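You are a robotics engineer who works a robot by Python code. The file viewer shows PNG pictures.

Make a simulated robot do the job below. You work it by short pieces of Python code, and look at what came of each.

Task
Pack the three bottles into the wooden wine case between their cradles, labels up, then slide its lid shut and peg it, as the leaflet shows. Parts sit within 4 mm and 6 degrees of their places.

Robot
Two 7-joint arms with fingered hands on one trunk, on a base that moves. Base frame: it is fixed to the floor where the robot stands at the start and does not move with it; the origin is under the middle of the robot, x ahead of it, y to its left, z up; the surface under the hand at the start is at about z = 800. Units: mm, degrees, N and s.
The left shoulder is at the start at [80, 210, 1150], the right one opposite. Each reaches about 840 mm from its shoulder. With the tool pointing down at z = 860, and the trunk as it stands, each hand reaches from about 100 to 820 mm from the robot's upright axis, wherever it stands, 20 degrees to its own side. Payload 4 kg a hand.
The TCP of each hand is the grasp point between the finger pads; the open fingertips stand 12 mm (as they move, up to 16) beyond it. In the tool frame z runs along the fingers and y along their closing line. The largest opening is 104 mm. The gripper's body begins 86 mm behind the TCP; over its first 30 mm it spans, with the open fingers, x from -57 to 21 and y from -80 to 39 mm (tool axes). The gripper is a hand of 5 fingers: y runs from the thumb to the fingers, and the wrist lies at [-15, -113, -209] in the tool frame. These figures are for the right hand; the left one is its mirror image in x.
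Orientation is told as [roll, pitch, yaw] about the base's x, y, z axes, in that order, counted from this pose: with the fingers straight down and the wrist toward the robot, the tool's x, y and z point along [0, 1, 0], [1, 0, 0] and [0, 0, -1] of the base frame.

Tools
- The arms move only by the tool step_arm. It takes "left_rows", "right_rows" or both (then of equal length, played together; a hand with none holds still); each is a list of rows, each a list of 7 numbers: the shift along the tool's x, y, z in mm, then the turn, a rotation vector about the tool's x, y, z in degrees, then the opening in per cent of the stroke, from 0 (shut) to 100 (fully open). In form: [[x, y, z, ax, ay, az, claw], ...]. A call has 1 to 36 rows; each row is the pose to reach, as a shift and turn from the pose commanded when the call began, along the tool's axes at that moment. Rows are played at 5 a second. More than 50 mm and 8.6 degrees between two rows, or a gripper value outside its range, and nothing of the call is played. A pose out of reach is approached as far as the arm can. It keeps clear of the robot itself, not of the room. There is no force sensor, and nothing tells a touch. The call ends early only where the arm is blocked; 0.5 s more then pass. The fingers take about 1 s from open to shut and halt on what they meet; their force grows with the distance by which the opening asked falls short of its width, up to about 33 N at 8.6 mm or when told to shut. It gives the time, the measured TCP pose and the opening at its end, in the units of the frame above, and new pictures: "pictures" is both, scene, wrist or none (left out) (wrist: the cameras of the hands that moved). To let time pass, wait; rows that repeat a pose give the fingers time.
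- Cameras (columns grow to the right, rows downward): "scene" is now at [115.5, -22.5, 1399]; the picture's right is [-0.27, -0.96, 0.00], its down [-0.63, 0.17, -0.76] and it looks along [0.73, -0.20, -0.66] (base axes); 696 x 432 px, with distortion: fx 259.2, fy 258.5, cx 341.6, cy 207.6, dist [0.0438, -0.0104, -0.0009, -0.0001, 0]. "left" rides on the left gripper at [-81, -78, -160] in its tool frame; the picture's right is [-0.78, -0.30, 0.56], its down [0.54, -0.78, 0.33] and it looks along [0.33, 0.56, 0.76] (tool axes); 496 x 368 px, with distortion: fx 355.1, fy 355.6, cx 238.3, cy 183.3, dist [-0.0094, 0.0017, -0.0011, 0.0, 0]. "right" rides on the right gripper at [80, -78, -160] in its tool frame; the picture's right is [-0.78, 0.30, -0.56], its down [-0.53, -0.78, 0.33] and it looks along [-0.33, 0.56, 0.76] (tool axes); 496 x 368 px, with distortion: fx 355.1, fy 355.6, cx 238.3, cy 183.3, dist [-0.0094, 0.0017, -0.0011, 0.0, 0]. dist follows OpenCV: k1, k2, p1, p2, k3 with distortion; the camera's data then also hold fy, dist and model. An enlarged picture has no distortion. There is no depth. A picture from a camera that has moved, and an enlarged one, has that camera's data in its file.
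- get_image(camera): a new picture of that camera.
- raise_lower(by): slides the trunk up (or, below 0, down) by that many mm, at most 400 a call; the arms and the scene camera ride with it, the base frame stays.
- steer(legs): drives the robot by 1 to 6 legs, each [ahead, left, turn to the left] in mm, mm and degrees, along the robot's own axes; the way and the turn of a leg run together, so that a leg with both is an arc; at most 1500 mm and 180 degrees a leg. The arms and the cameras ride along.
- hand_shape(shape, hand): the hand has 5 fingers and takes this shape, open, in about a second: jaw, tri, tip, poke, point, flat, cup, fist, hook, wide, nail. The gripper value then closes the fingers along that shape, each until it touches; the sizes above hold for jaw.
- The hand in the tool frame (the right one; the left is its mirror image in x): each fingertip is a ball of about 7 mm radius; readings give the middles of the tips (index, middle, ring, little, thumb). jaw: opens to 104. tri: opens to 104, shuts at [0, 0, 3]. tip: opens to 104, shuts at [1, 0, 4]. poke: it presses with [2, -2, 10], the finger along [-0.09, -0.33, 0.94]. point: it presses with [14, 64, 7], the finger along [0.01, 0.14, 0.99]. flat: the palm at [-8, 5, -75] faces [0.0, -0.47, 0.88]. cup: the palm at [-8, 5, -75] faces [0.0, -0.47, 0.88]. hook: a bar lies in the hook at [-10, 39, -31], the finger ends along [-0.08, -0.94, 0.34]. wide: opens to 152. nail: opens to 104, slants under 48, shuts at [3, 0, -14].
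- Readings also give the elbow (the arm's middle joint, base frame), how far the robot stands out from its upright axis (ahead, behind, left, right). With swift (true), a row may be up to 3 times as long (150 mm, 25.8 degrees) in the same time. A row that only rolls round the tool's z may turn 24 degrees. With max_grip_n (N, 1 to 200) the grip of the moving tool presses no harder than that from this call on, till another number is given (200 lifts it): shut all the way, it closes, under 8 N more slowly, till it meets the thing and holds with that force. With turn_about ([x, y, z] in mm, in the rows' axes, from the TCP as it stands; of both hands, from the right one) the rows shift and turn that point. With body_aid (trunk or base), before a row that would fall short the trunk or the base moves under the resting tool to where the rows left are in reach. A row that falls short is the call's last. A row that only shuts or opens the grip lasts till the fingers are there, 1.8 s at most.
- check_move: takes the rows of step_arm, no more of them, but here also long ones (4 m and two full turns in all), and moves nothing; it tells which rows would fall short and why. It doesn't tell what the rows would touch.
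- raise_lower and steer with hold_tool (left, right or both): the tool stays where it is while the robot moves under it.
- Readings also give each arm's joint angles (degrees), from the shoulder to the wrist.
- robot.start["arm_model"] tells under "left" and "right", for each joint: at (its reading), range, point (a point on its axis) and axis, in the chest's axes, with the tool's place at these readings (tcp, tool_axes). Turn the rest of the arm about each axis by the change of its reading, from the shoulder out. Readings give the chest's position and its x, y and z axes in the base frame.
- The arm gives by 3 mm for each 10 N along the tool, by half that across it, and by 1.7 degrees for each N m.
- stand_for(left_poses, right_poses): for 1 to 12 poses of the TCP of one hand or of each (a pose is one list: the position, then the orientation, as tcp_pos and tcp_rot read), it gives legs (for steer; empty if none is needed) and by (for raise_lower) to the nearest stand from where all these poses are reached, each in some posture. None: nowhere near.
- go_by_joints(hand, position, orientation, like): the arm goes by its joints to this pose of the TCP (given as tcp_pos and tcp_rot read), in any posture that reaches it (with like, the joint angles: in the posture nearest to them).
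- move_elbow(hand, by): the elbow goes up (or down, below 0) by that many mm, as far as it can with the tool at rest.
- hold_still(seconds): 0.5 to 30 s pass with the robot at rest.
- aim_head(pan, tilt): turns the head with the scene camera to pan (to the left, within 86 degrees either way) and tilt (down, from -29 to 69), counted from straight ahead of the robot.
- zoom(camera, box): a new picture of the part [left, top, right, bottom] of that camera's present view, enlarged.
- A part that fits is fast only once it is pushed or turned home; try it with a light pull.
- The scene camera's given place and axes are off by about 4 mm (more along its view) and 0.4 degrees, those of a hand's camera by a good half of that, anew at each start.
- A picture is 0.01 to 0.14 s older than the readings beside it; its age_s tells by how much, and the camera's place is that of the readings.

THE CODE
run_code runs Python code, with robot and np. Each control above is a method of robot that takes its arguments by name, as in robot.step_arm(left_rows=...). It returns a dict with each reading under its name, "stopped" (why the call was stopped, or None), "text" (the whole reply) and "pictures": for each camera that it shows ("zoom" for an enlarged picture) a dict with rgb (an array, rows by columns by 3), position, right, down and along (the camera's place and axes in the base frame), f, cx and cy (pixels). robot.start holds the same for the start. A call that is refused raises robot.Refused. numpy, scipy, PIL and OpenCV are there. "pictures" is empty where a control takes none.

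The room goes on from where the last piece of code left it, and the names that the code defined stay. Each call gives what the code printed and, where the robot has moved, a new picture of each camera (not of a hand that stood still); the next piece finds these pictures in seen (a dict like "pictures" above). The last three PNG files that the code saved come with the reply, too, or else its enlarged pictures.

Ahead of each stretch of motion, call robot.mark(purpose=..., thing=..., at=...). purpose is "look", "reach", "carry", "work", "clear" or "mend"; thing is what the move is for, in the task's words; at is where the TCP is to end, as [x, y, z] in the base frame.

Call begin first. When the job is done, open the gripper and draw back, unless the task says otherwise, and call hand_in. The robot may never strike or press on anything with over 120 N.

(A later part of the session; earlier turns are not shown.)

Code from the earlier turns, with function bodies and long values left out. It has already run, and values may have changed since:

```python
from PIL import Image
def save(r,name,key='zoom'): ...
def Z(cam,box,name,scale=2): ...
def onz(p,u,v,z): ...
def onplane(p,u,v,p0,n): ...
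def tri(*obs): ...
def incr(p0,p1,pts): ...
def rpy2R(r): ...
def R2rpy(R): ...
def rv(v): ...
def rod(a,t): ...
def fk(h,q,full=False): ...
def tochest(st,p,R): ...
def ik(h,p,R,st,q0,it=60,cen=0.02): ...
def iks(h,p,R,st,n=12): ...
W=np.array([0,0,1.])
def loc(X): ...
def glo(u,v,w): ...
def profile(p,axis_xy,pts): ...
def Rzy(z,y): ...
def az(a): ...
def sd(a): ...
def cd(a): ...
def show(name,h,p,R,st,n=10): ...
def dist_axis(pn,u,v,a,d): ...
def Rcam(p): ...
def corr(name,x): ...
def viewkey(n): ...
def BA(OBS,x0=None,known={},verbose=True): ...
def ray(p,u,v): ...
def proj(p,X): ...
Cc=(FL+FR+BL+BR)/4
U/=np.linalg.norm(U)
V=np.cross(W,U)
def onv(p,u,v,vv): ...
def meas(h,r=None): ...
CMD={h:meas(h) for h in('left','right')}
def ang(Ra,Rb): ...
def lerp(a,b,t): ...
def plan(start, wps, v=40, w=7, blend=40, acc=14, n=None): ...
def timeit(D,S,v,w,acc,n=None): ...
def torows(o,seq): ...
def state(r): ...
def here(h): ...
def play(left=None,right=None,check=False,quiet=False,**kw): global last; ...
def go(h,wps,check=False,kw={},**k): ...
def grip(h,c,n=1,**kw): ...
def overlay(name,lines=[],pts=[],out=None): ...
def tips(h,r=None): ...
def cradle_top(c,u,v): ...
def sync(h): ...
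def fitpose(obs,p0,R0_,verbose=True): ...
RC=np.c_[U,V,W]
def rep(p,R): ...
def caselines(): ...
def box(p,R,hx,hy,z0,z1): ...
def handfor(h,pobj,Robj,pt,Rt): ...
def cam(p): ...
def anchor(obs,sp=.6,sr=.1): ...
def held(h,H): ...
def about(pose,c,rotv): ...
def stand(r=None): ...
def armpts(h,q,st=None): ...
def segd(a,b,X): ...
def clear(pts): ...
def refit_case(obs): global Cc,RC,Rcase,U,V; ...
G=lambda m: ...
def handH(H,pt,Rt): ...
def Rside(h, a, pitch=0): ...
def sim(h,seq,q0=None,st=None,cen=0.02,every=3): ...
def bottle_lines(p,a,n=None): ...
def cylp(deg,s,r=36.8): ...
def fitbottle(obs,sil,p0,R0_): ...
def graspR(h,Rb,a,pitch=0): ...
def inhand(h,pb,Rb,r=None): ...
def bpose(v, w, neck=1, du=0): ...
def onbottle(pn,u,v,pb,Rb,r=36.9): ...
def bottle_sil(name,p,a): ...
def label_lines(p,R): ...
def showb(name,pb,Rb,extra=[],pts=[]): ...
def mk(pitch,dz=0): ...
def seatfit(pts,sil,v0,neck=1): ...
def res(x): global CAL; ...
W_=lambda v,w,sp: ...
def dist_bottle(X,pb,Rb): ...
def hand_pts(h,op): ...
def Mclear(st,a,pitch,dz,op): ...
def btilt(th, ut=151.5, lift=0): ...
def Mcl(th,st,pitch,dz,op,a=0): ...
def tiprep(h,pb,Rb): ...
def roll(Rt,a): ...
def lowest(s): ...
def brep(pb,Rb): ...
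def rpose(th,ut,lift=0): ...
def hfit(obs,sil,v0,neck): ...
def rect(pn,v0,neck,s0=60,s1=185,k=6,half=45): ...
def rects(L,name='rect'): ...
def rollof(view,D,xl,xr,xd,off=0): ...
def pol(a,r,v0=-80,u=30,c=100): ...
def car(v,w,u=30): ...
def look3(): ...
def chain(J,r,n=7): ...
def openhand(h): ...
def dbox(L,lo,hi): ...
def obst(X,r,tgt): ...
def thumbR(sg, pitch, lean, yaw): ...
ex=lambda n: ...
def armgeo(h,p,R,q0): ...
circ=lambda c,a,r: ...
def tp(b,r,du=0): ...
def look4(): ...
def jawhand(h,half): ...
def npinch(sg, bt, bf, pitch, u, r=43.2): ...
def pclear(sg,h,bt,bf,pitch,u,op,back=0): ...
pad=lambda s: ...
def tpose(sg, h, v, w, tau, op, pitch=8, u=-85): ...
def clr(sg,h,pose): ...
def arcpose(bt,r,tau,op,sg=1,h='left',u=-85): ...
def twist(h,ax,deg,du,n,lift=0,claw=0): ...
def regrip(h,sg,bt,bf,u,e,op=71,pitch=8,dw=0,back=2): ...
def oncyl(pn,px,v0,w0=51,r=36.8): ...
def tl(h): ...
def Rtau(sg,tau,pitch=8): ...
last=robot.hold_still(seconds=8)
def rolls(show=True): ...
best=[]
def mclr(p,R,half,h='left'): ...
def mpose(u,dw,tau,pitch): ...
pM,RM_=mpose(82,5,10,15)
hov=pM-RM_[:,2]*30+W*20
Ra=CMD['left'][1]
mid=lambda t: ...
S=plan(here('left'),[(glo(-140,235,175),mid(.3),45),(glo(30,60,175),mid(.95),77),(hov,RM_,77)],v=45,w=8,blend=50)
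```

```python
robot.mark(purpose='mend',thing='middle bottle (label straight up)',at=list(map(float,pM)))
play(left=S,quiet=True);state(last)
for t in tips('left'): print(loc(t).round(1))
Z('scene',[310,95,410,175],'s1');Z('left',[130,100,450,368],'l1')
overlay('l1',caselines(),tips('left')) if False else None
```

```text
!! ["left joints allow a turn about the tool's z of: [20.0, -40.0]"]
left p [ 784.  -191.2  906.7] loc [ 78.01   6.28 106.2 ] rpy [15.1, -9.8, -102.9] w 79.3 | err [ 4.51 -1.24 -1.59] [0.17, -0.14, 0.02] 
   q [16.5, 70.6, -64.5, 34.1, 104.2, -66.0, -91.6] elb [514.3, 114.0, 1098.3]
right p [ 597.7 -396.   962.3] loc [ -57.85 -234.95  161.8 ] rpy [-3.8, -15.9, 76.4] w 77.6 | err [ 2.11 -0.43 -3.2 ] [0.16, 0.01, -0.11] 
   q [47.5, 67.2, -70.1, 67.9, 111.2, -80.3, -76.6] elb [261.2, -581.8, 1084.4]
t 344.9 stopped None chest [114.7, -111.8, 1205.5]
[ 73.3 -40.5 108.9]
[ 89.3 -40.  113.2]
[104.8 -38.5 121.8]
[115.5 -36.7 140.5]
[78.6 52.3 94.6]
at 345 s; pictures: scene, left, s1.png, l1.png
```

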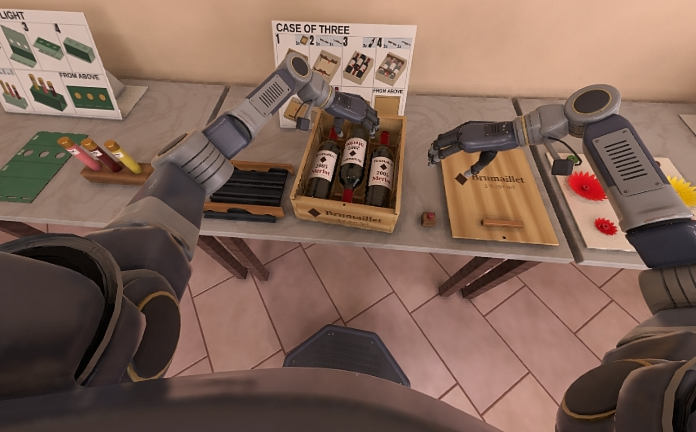

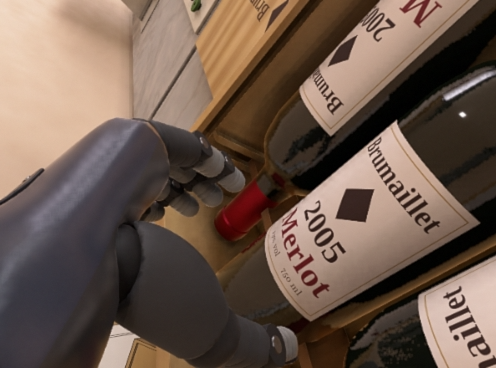

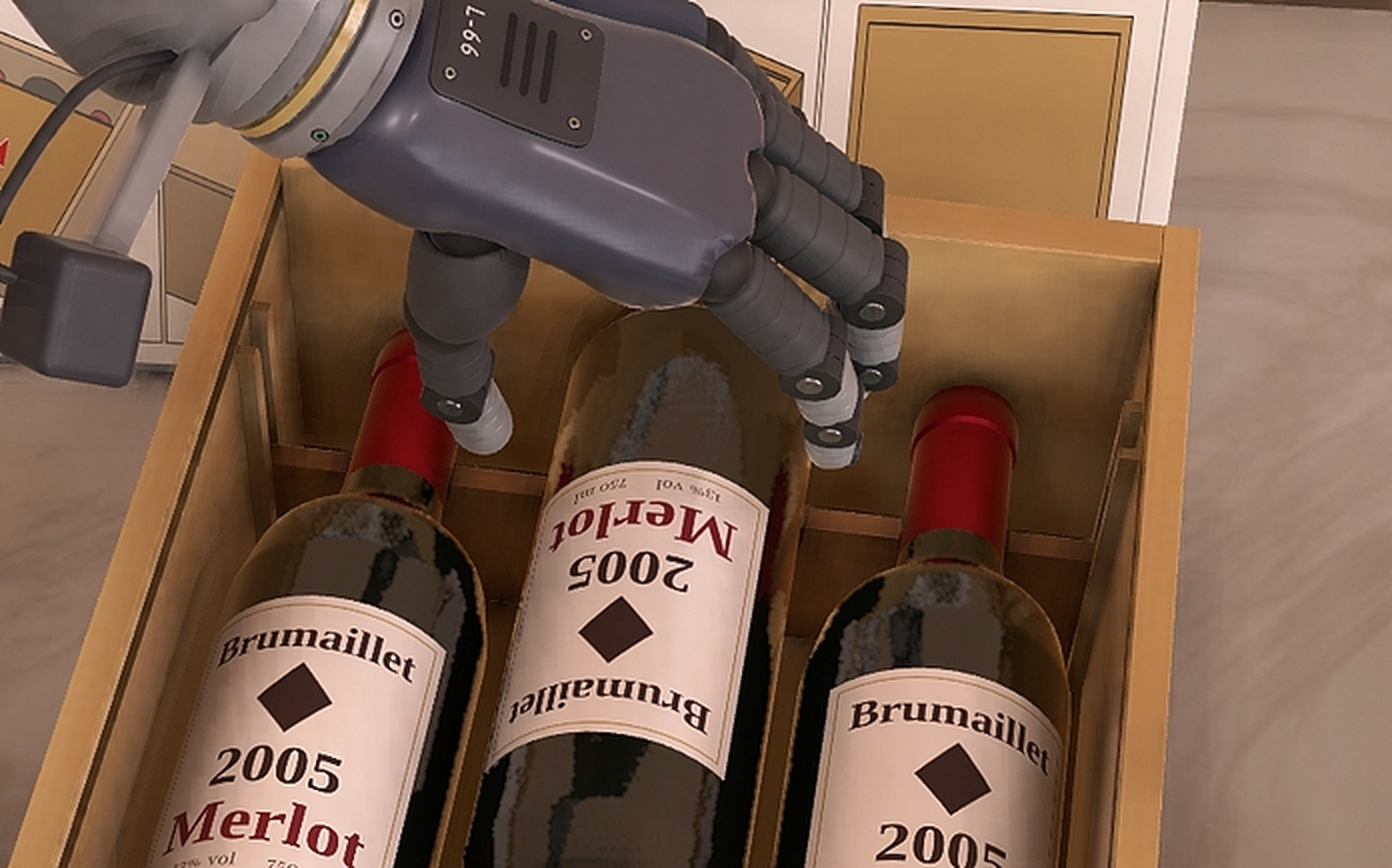

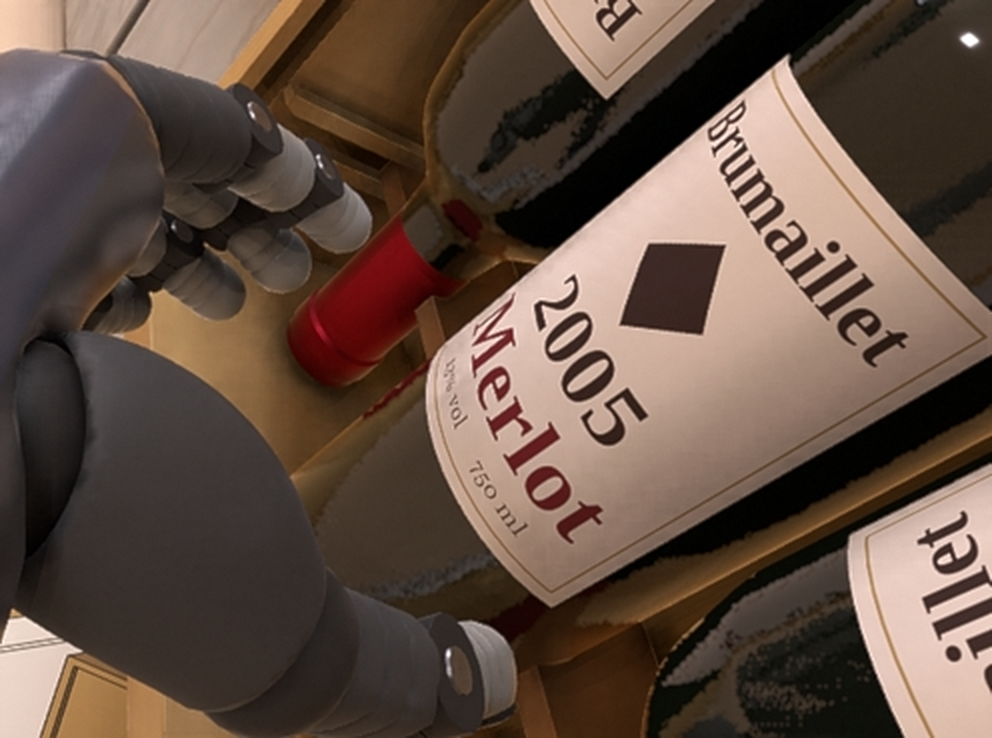

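```python
def tri2(a,b):
    o1,d1=ray(a[0],*a[1]);o2,d2=ray(b[0],*b[1]);A=np.c_[d1,-d2];t=np.linalg.lstsq(A,o2-o1,rcond=None)[0]
    X1=o1+d1*t[0];X2=o2+d2*t[1];return loc((X1+X2)/2).round(1),((X2-X1)@RC).round(1)
for nm,s_,l_ in(('dia tip far',(624,596),(620,324)),('dia tip near',(608,663),(726,245)),('dia left',(578,633),(705,335)),('dia right',(653,632),(648,243)),('R corner',(830,686),(608,99))):
    v0=-80 if nm[0]=='R' else 0
    print(nm,'scene',oncyl('s1',s_,v0),'left',oncyl('l1',l_,v0),tri2(('s1',s_),('l1',l_)))
print('corner left cam',oncyl('l1',(551,606),0))
print(proj('s1',np.array(tips('left'))).round())
rects([('s1',0,-1),('l1',0,-1)],'rect1')
```

```text
dia tip far scene (30.7, 9.3) left (29.8, 11.8) (array([31. ,  6.3, 86. ]), array([-1. ,  0.5, -0.9]))
dia tip near scene (6.8, 10.1) left (5.7, 11.7) (array([ 6.4,  6.8, 86.9]), array([-0.9,  0.6, -0.8]))
dia left scene (18.8, 26.1) left (17.7, 27.8) (array([18.4, 16.5, 83.5]), array([-1. ,  0.7, -0.9]))
dia right scene (19.1, -5.4) left (17.8, -3.7) (array([18.6, -3.2, 87.3]), array([-0.8,  0.5, -0.8]))
R corner scene (21.5, 52.9) left (17.5, 51.8) (array([ 17.8, -50.3,  75.6]), array([-1.5,  0.8, -1.4]))
corner left cam (82.9, 72.8)
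[[827. 441.]
 [833. 386.]
 [837. 320.]
 [841. 234.]
 [482. 427.]]
s1 0 view -5.6 D 586
l1 0 view 30.7 D 204
at 345 s; pictures: rect1.png
```

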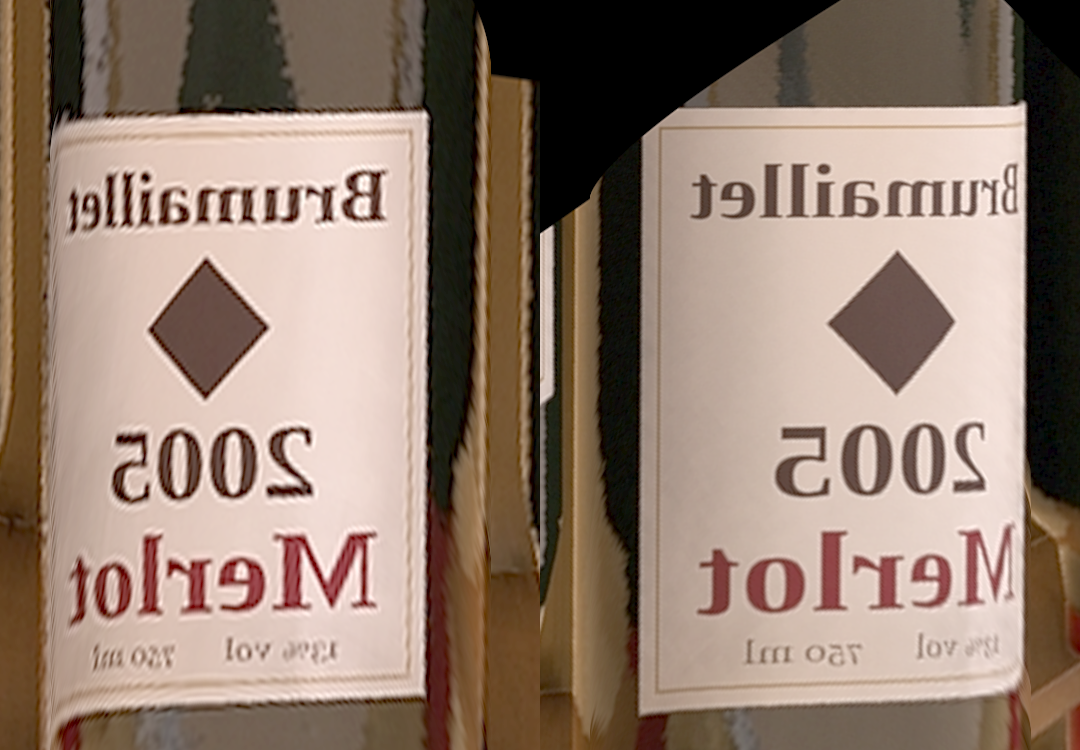

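```python
e=np.array([3.5,-1.2,-1.0])
S=plan(here('left'),[(pM-e-RM_[:,2]*16,RM_,77),(pM-e,RM_,77)],v=16,acc=8)
play(left=S,quiet=True);state(last);print(loc(pM))
for t in tips('left'): print(loc(t).round(1))
print(np.array(last['left_fingertips']).round(1))
Z('scene',[310,95,410,175],'s1');Z('left',[130,100,450,368],'l1')
```

```text
!! ["left joints allow a turn about the tool's z of: [10.0, -40.0]"]
left p [ 783.  -197.4  860.7] loc [78.42  0.02 60.2 ] rpy [15.0, -9.8, -103.0] w 79.3 | err [ 0.57 -2.   -0.05] [0.19, -0.04, -0.1] 
   q [12.4, 67.4, -62.2, 26.4, 104.3, -63.9, -98.7] elb [511.1, 92.9, 1082.5]
right p [ 597.7 -396.   962.4] loc [ -57.85 -234.95  161.9 ] rpy [-3.9, -15.9, 76.4] w 77.6 | err [ 2.11 -0.43 -3.1 ] [0.13, -0.09, -0.14] 
   q [47.5, 67.2, -70.1, 67.9, 111.2, -80.3, -76.6] elb [261.2, -581.8, 1084.4]
t 346.3 stopped None chest [114.7, -111.9, 1205.5]
[81.09  1.46 59.25]
[ 73.6 -46.8  62.9]
[ 89.6 -46.3  67.2]
[105.2 -44.8  75.8]
[115.9 -43.   94.4]
[79.  46.  48.6]
[[ -5.9  46.6   3.9]
 [ 10.6  46.8   3.9]
 [ 27.9  46.8  -0.5]
 [ 43.1  48.2 -15.8]
 [ -0.4 -47.3   3.6]]
at 346 s; pictures: scene, left, s1.png, l1.png
```

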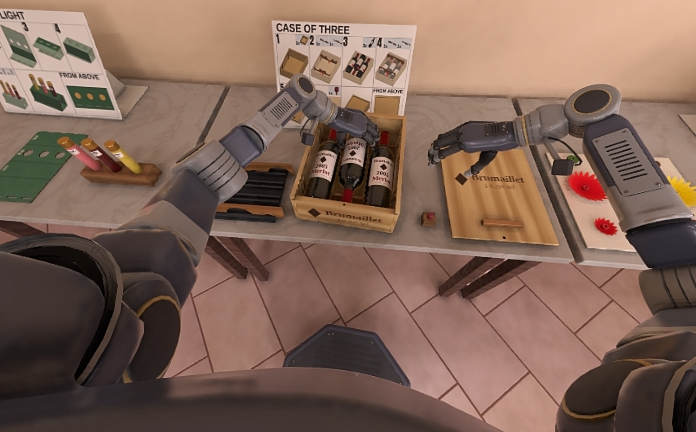

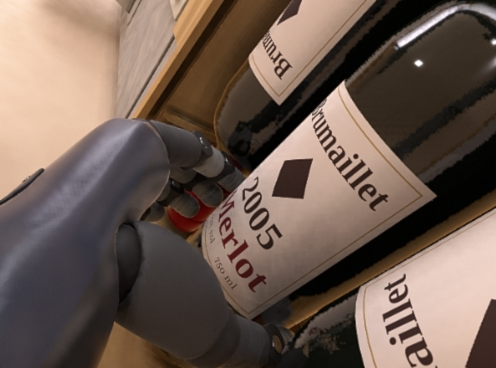

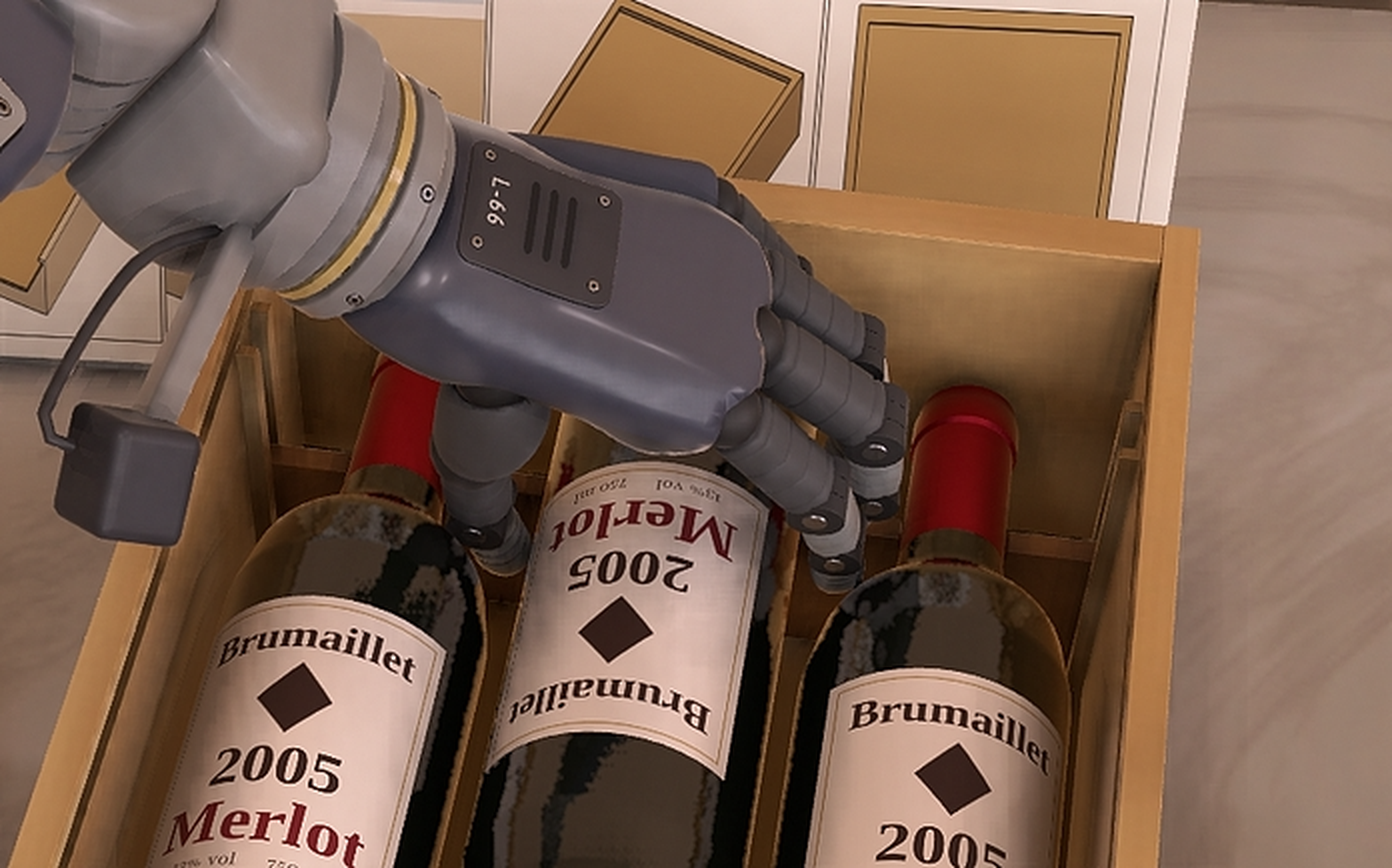

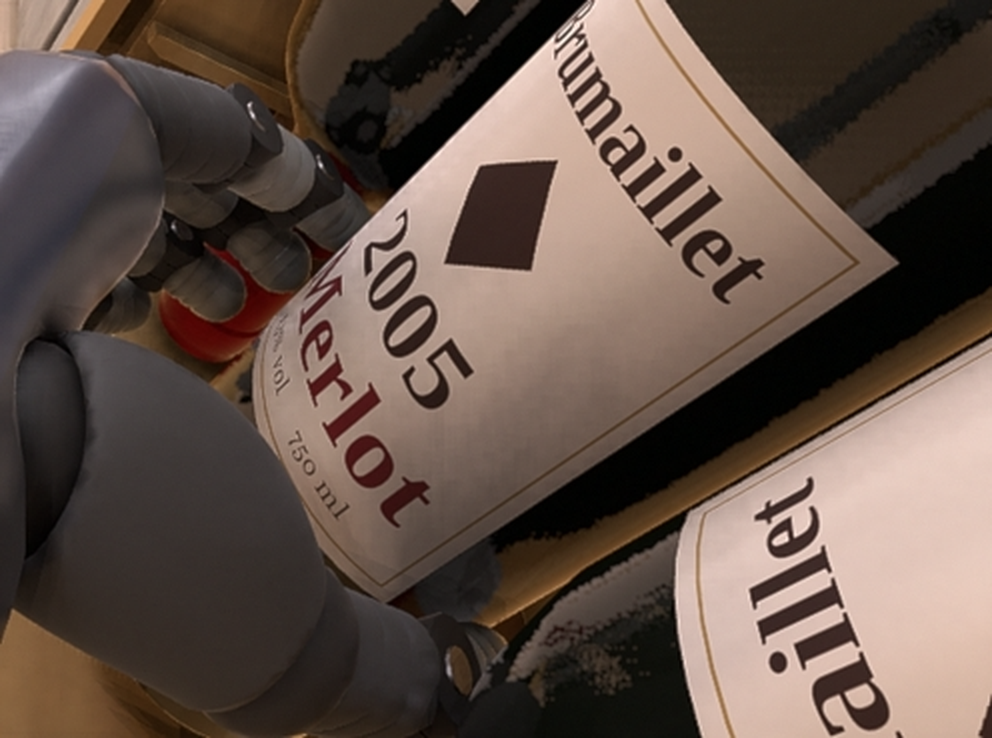

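```python
pa,Ra=CMD['left'];pa=pa+U*2+V*1.8-W*.5
play(left=[(pa,Ra,70)]+[(pa,Ra,0)]*4+[(pa+W*d,Ra,0) for d in(2.5,5.5,8)],quiet=True);state(last)
Z('scene',[310,95,410,175],'s0')
pm,_=meas('left');e=pm-CMD['left'][0]
play(left=twist('left',glo(0,0.5,53.5)-e,11,0,6),quiet=True);state(last)
for t in tips('left'): print(loc(t).round(1))
Z('scene',[310,95,410,175],'s1');rects([('s0',0,-1),('s1',0,-1)],'rect0');rolls()
```

```text
!! ["left joints allow a turn about the tool's z of: [10.0, -40.0]"]
left p [ 786.3 -194.1  862.9] loc [80.9   3.97 62.4 ] rpy [15.1, -9.9, -103.2] w 56.0 | err [ 1.52 -0.01 -5.35] [0.08, -0.12, -0.28] 
   q [12.7, 67.7, -62.0, 26.6, 104.0, -64.5, -98.6] elb [505.5, 95.5, 1083.2]
right p [ 599.1 -395.1  963. ] loc [ -56.69 -233.76  162.5 ] rpy [-3.7, -16.0, 76.4] w 77.6 | err [ 3.51  0.47 -2.5 ] [0.28, 0.08, -0.08] 
   q [47.7, 67.2, -70.1, 68.1, 111.2, -80.3, -76.5] elb [261.4, -580.3, 1083.5]
t 348.5 stopped None chest [115.7, -112.8, 1205.2]
!! ["left joints allow a turn about the tool's z of: [10.0, -40.0]"]
left p [ 784.8 -197.   864.3] loc [80.08  0.81 63.8 ] rpy [14.9, 1.0, -103.0] w 54.7 | err [ 0.41 -1.2  -4.45] [0.02, 0.1, -0.09] 
   q [10.4, 70.8, -67.9, 29.3, 96.2, -63.0, -88.9] elb [517.7, 83.5, 1101.3]
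right p [ 599.  -395.1  962.8] loc [ -56.79 -233.78  162.3 ] rpy [-3.7, -16.0, 76.4] w 77.6 | err [ 3.41  0.47 -2.7 ] [0.28, 0.08, -0.08] 
   q [47.6, 67.2, -70.1, 68.1, 111.2, -80.2, -76.5] elb [261.4, -580.3, 1083.5]
t 350.0 stopped None chest [115.4, -112.9, 1205.2]
[ 74.3 -37.8  57.4]
[ 91.9 -36.9  61.8]
[105.7 -33.3  70.2]
[118.1 -35.   86.2]
[80.1 40.8 60. ]
s0 0 view -5.5 D 586
s1 0 view -5.6 D 586
t 350.0 L,M,R (roll,y,area) [(5.1, 325.2, 8838), (-1.0, 330.7, 9394), (-9.1, 318.2, 9091)]
at 350 s; pictures: scene, left, s1.png, rect0.png, rect1.png
```

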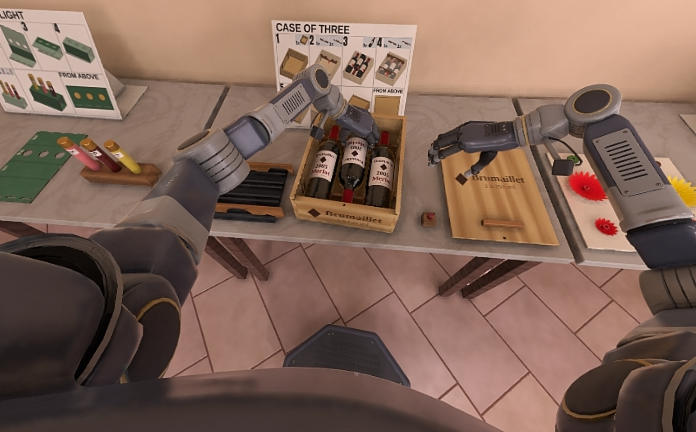

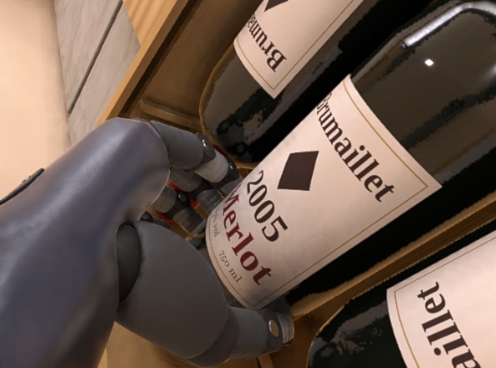

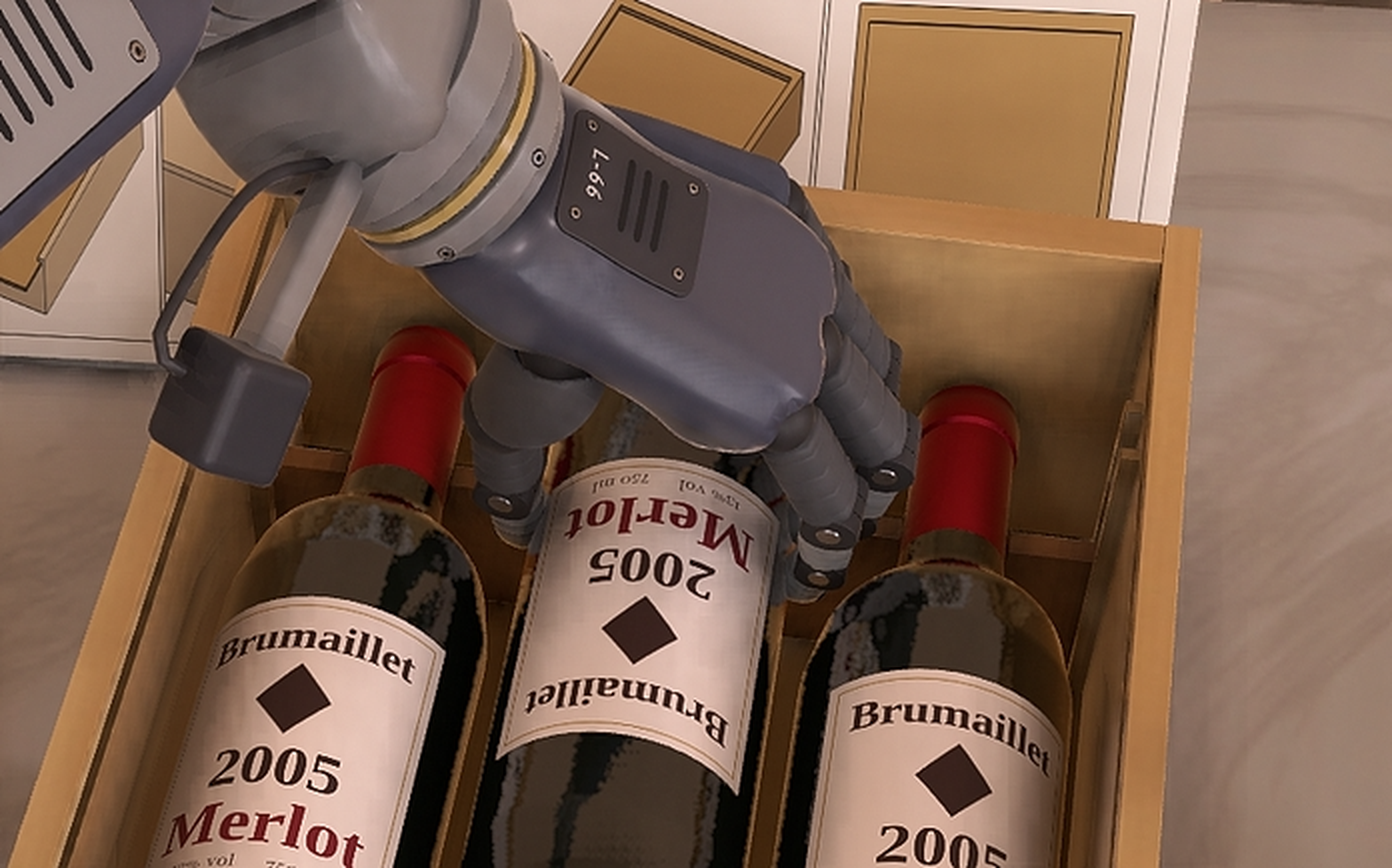

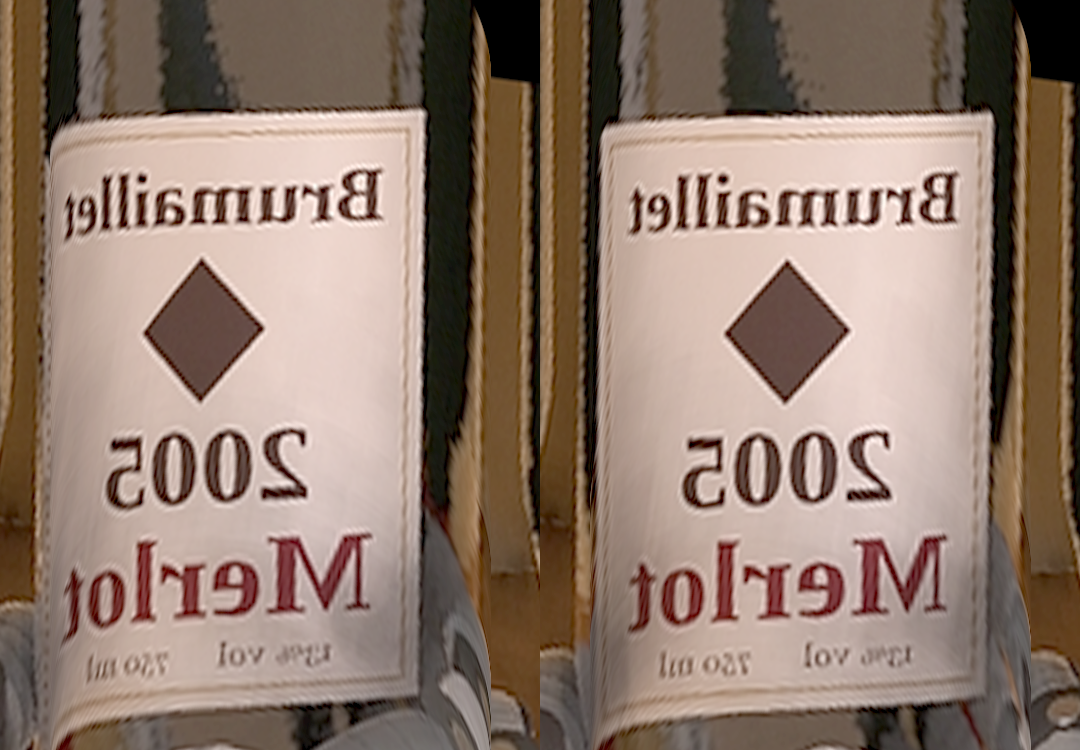

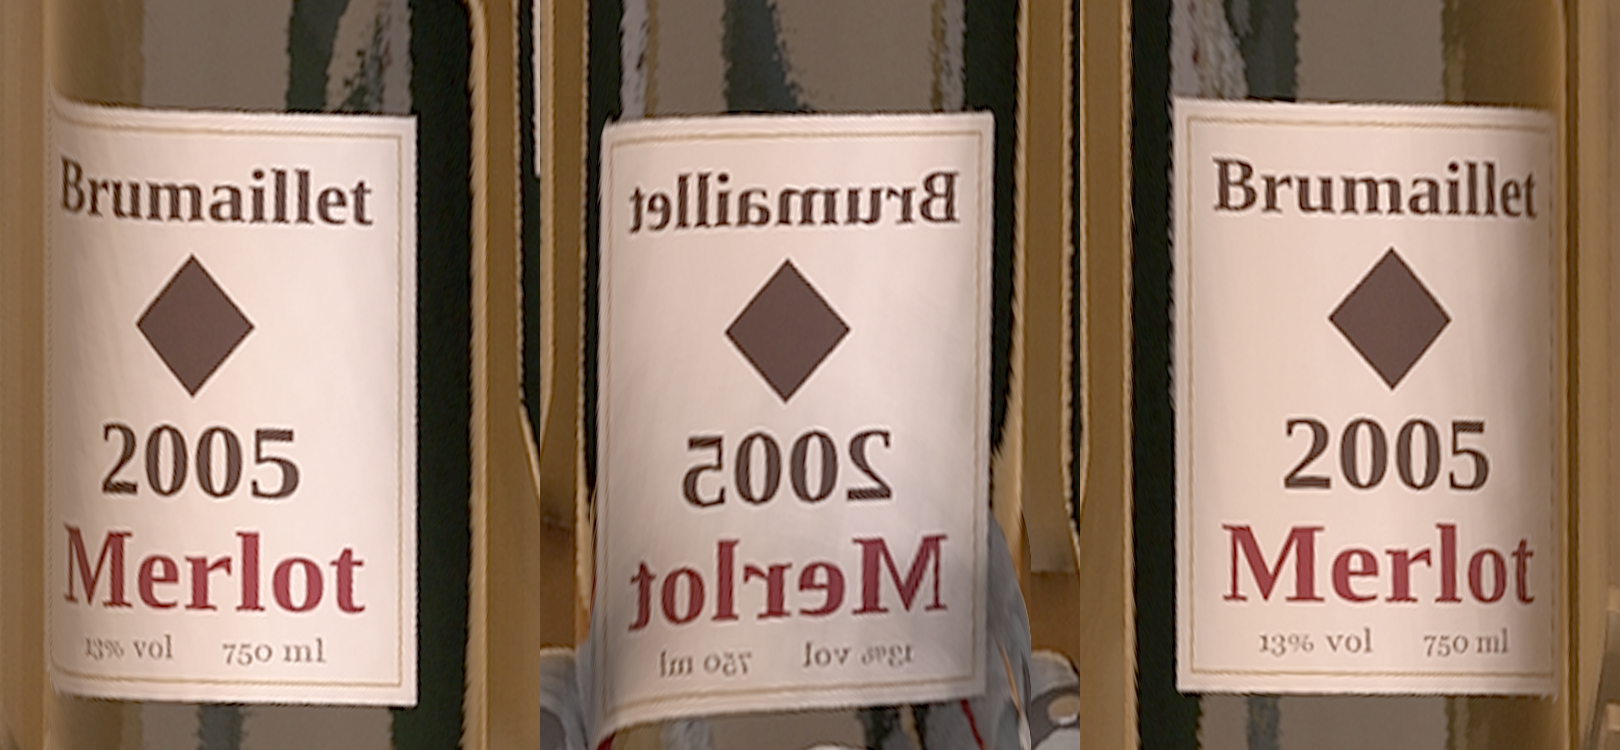

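```python
pa,Ra=about(CMD['left'],glo(0,0.5,57),U*1)
play(left=[(pa-W*2.5,Ra,0),(pa-W*5-V*.3,Ra,0),(pa-W*6.5-V*.5,Ra,0)],quiet=True);state(last);rolls()
pa,Ra=CMD['left']
robot.mark(purpose='clear',thing='middle bottle',at=list(map(float,pa-Ra[:,2]*30+W*20)))
play(left=[(pa,Ra,77),(pa,Ra,77),(pa-Ra[:,2]*6,Ra,77),(pa-Ra[:,2]*18+W*3,Ra,77),(pa-Ra[:,2]*28+W*14,Ra,77),(pa-Ra[:,2]*32+W*22,Ra,77)],quiet=True);state(last);rolls()
Z('scene',[310,95,410,175],'s1')
```

```text
!! ["left joints allow a turn about the tool's z of: [10.0, -40.0]"]
left p [ 785.5 -197.2  860.5] loc [80.81  0.77 60.  ] rpy [15.5, 2.0, -102.9] w 55.5 | err [ 1.27 -0.72 -1.77] [-0.11, -0.49, -0.01] 
   q [10.5, 71.4, -71.6, 29.7, 98.3, -61.4, -88.4] elb [519.5, 83.2, 1103.5]
right p [ 598.2 -395.   962.5] loc [ -57.59 -233.86  162.  ] rpy [-3.9, -16.0, 76.5] w 77.6 | err [ 2.61  0.57 -3.  ] [0.23, -0.11, -0.04] 
   q [47.5, 67.2, -70.1, 67.9, 111.2, -80.2, -76.7] elb [259.9, -579.2, 1082.9]
t 351.4 stopped None chest [113.3, -111.3, 1205.6]
t 351.4 L,M,R (roll,y,area) [(5.1, 325.5, 8826), (-3.4, 326.4, 9295), (-9.0, 318.4, 9090)]
!! ["left joints allow a turn about the tool's z of: [20.0, -180.0]"]
left p [ 778.  -194.6  914. ] loc [ 72.92   1.63 113.5 ] rpy [15.2, 2.0, -103.0] w 79.8 | err [ 2.08  1.09 -1.17] [-0.04, -0.19, -0.1] 
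   q [14.6, 74.8, -71.1, 38.8, 96.0, -65.5, -80.4] elb [523.6, 102.0, 1121.1]
right p [ 598.2 -395.1  962.5] loc [ -57.57 -233.96  162.  ] rpy [-3.9, -16.0, 76.5] w 77.6 | err [ 2.61  0.47 -3.  ] [0.23, -0.11, -0.04] 
   q [47.5, 67.2, -70.1, 67.9, 111.2, -80.3, -76.6] elb [259.9, -579.2, 1082.9]
t 354.4 stopped None chest [113.4, -111.5, 1205.5]
t 354.4 L,M,R (roll,y,area) [(5.0, 325.1, 8830), (-4.4, 327.2, 9301), (-9.1, 318.0, 9093)]
at 354 s; pictures: scene, left, rect1.png, s1.png
```

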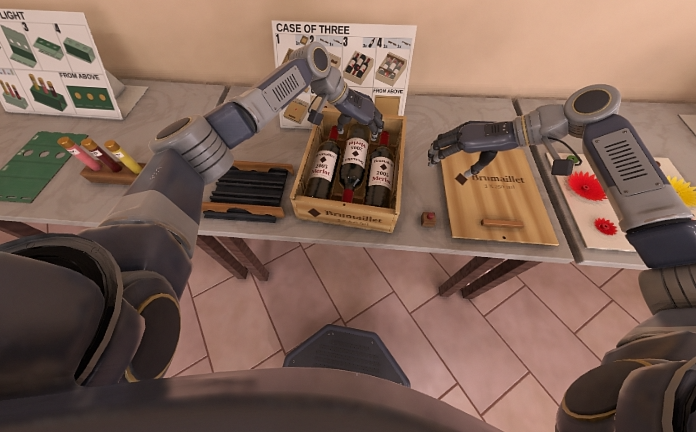

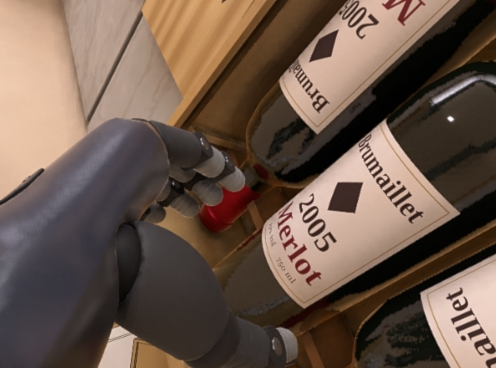

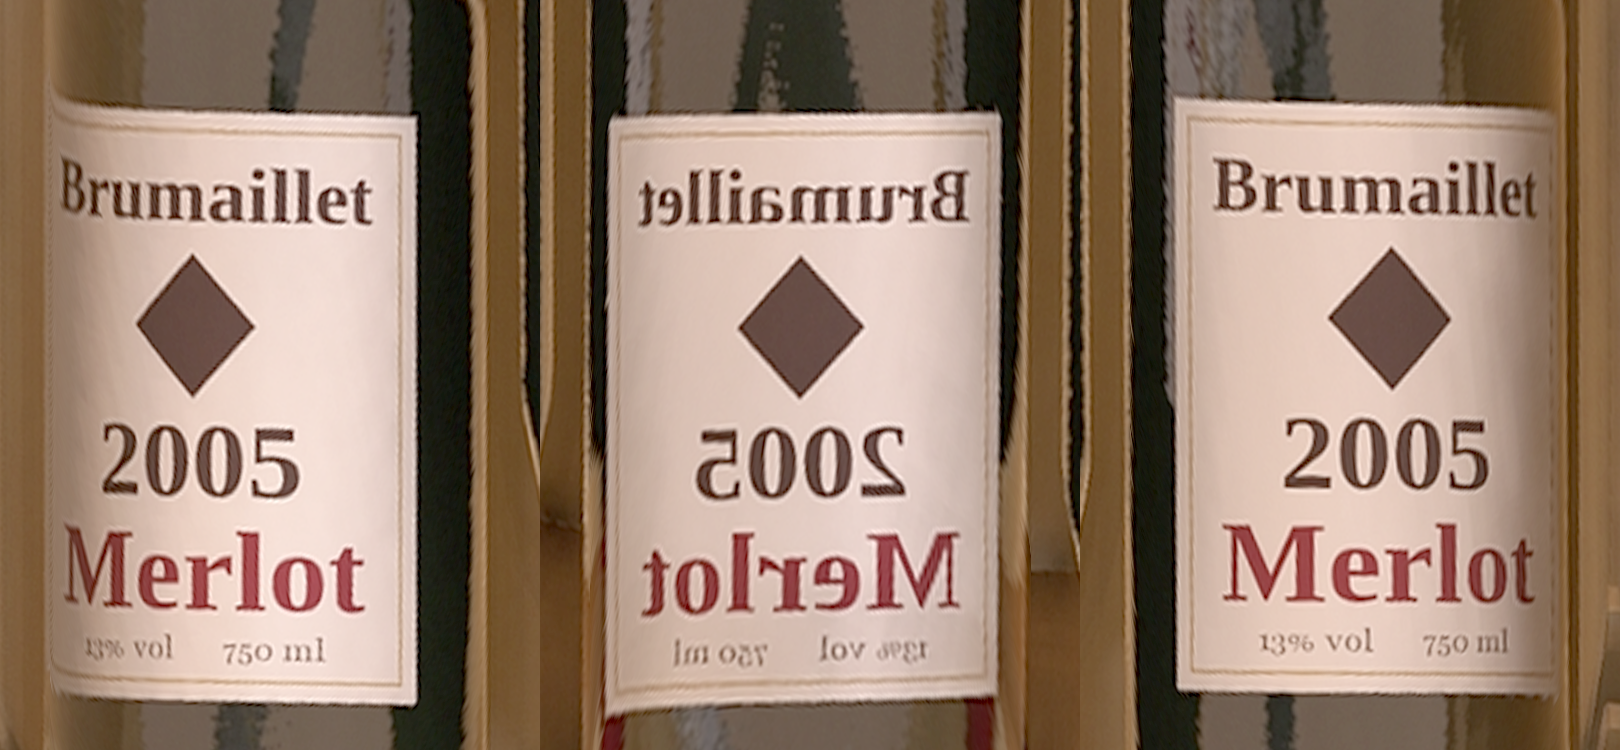

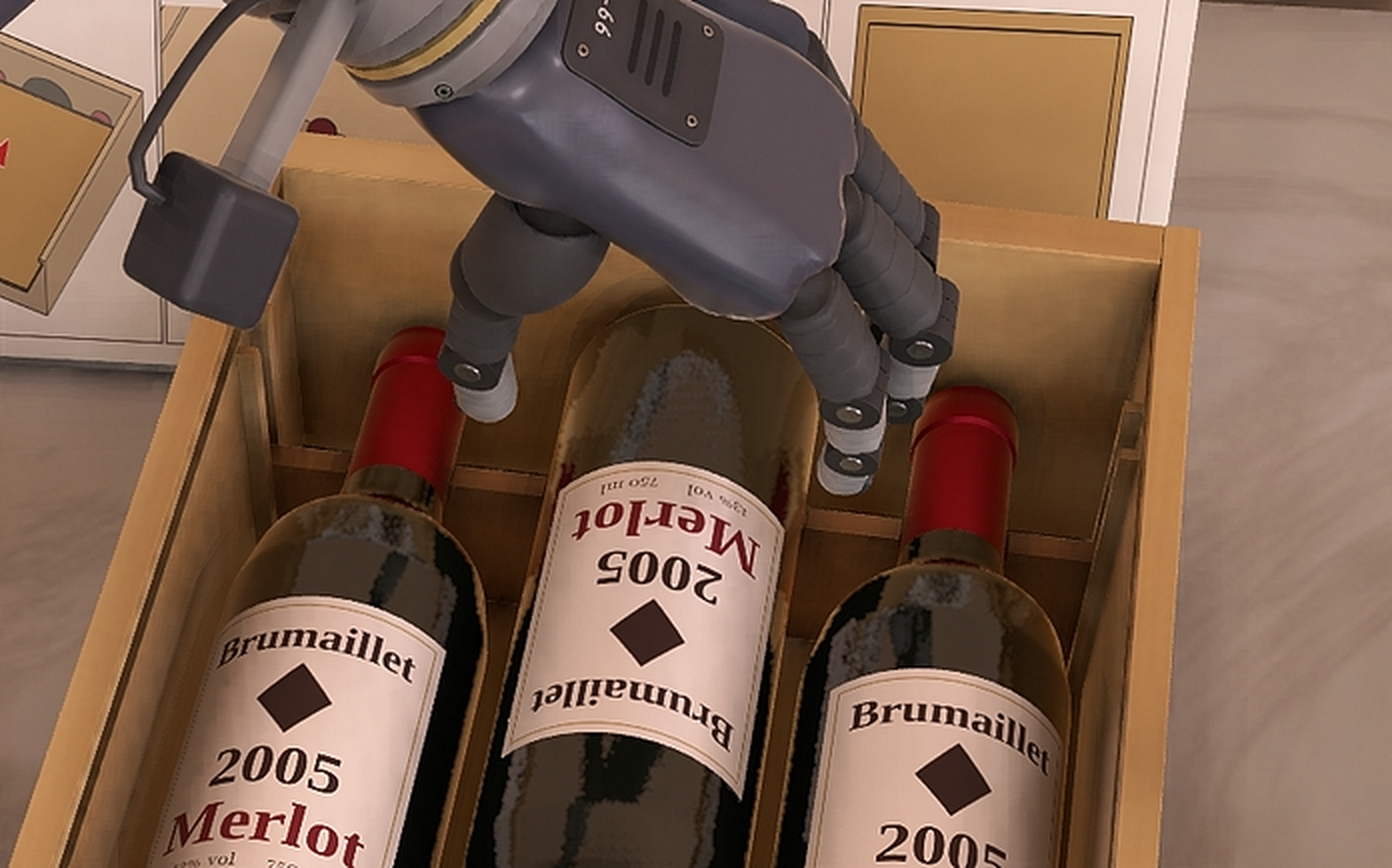

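```python
pP,RP_,hf=npinch(1,-7,41,8,-80,r=41.5);print(loc(pP),hf)
e=np.array([1.0,0,0.3])
pP2=pP-e+V*.5
S=plan(here('left'),[(glo(-40,-35,128),RP_,68),(pP2-RP_[:,2]*40+W*4,RP_,67,25),(pP2-RP_[:,2]*14+W*1,RP_,66,14),(pP2,RP_,66,10)],v=38,w=7,blend=20,acc=10)
for s in S: print(loc(s[0]).round(),clr(1,'left',(s[0]+e,s[1],s[2])),round(min(obst(*(lambda X,r,i:(X@s[1].T+s[0],r))(*jawhand('left',42)),None).values())))
print(clr(1,'left',(*about((pP,RP_),glo(0,-80,51),-U*11),62)))
r=play(left=S,check=True)
```

```text
[-80.49 -73.66  65.25] 39.686647372465956
[ 66.  -2. 115.] {'M': 32.5, 'wall': 61.4, 'thumbR': 98.6, 'fingR': 26.0, 'crad': 164, 'other': 32} 28
[ 54.  -5. 117.] {'M': 30.4, 'wall': 60.1, 'thumbR': 92.8, 'fingR': 25.7, 'crad': 154, 'other': 30} 27
[ 35. -11. 119.] {'M': 25.8, 'wall': 58.8, 'thumbR': 85.3, 'fingR': 28.7, 'crad': 140, 'other': 32} 24
[ 11. -19. 122.] {'M': 20.3, 'wall': 54.7, 'thumbR': 76.1, 'fingR': 34.1, 'crad': 119, 'other': 38} 19
[-16. -27. 125.] {'M': 15.9, 'wall': 51.3, 'thumbR': 66.0, 'fingR': 40.7, 'crad': 95, 'other': 45} 16
[-43. -37. 125.] {'M': 11.1, 'wall': 46.1, 'thumbR': 54.1, 'fingR': 43.3, 'crad': 71, 'other': 52} 11
[-64. -46. 116.] {'M': 7.2, 'wall': 34.1, 'thumbR': 40.9, 'fingR': 35.2, 'crad': 51, 'other': 56} 7
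[-82. -55. 106.] {'M': 11.2, 'wall': 21.8, 'thumbR': 27.7, 'fingR': 26.3, 'crad': 32, 'other': 59} 12
[-85. -62.  92.] {'M': 8.8, 'wall': 13.7, 'thumbR': 15.4, 'fingR': 15.0, 'crad': 19, 'other': 59} 9
[-84. -67.  81.] {'M': 6.2, 'wall': 7.8, 'thumbR': 7.3, 'fingR': 6.4, 'crad': 12, 'other': 58} 6
[-82. -71.  71.] {'M': 4.8, 'wall': 3.6, 'thumbR': 2.2, 'fingR': 1.0, 'crad': 11, 'other': 57} 2
[-81. -73.  65.] {'M': 4.0, 'wall': 1.0, 'thumbR': -0.1, 'fingR': -1.4, 'crad': 10, 'other': 53} -1
{'M': -0.5, 'wall': 9.8, 'thumbR': -2.6, 'fingR': -3.1, 'crad': 8, 'other': 24}
12 rows; every row is in reach
left fingertips at the last pose, as now bent (base frame): [[596.0, -276.0, 879.0], [613.0, -280.0, 881.0], [629.0, -280.0, 887.0], [643.0, -277.0, 901.0], [621.0, -192.0, 842.0]]
at 354 s; pictures: scene
```

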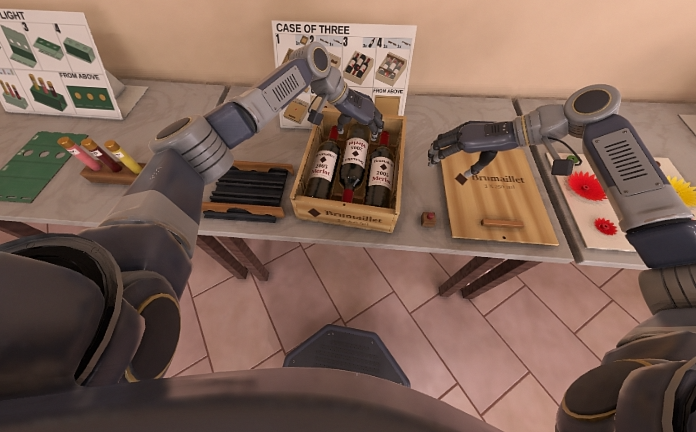

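```python
robot.mark(purpose='mend',thing='right bottle (label straight up)',at=list(map(float,pP)))
S=plan(here('left'),[(glo(-55,-42,135),RP_,68),(pP2-RP_[:,2]*38+W*4,RP_,68,22),(pP2-RP_[:,2]*14+W*1,RP_,67,14),(pP2,RP_,67,10)],v=38,w=7,blend=20,acc=10)
play(left=S+[(pP2,RP_,0)]*4,quiet=True);state(last);tl('left');print(np.array(last['left_fingertips']).round(1))
Z('scene',[310,140,410,230],'s0');Z('left',[180,130,420,368],'l0')
play(left=[(pP2+W*d+V*d*.15,RP_,0) for d in(2.5,5.5,8)],quiet=True);state(last);tl('left');print(np.array(last['left_fingertips']).round(1))
Z('scene',[310,140,410,230],'s1');Z('left',[180,130,420,368],'l1')
Image.fromarray(np.hstack([np.array(Image.open('l0.png')),np.array(Image.open('l1.png'))])).save('cmp.png')
rects([('s0',-80,1),('s1',-80,1)],'rect1')
```

```text
!! ["left joints allow a turn about the tool's z of: [120.0, -220.0]"]
left p [ 613.2 -232.   866. ] loc [-79.37 -71.63  65.5 ] rpy [8.2, -23.8, -103.0] w 51.7 | err [2.43 1.24 0.55] [0.15, -0.22, -0.02] 
   q [34.1, 47.6, -72.5, 72.1, 99.7, -57.0, -77.5] elb [432.4, 174.3, 997.4]
right p [ 597.5 -394.5  963.1] loc [ -58.38 -233.53  162.6 ] rpy [-3.9, -15.9, 76.5] w 77.6 | err [ 1.91  1.07 -2.4 ] [0.13, -0.09, -0.04] 
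   q [47.4, 67.3, -70.1, 67.7, 111.3, -80.3, -76.6] elb [262.0, -580.0, 1082.7]
t 358.3 stopped None chest [113.7, -110.6, 1204.2]
[ -85.  -108.5   76.9] r 38.6 ang from inner 137.7
[ -67.2 -107.    78.4] r 38.4 ang from inner 134.6
[ -52.5 -100.    82.1] r 37.0 ang from inner 122.7
[-38.3 -94.7  95.3] r 46.7 ang from inner 108.4
[-78.4 -38.3  46.9] r 41.9 ang from inner -5.7
[[ -6.1  38.4   3.6]
 [ 11.7  37.5   4.2]
 [ 27.2  32.6   0.1]
 [ 43.2  33.1 -11.9]
 [  0.4 -38.    3.7]]
!! ["left joints allow a turn about the tool's z of: [120.0, -220.0]"]
left p [ 611.8 -233.   869.2] loc [-80.51 -72.92  68.7 ] rpy [7.8, -23.8, -102.8] w 48.9 | err [ 0.76 -0.93 -4.25] [0.24, 0.13, 0.02] 
   q [34.1, 48.0, -72.3, 72.6, 99.5, -57.3, -76.6] elb [433.7, 176.1, 997.5]
right p [ 597.7 -394.8  963. ] loc [ -58.12 -233.78  162.5 ] rpy [-3.8, -15.8, 76.4] w 77.6 | err [ 2.11  0.77 -2.5 ] [0.06, 0.03, -0.11] 
   q [47.5, 67.3, -70.0, 67.9, 111.3, -80.3, -76.5] elb [259.0, -582.0, 1082.1]
t 359.2 stopped None chest [113.5, -111.3, 1204.1]
[ -85.9 -108.3   78.7] r 39.6 ang from inner 135.6
[ -68.5 -105.4   81.1] r 39.3 ang from inner 130.2
[ -54.7 -100.7   84.6] r 39.5 ang from inner 121.6
[-39.3 -96.   98.2] r 49.8 ang from inner 108.7
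[-81.  -39.3  50.7] r 40.7 ang from inner -0.4
[[ -6.1  36.4   4.3]
 [ 11.6  34.7   3.4]
 [ 26.   31.9   0.2]
 [ 43.2  33.1 -11.9]
 [ -0.8 -38.    2.8]]
s0 -80 view 2.4 D 583
s1 -80 view 2.3 D 583
at 359 s; pictures: scene, left, l1.png, cmp.png, rect1.png
```

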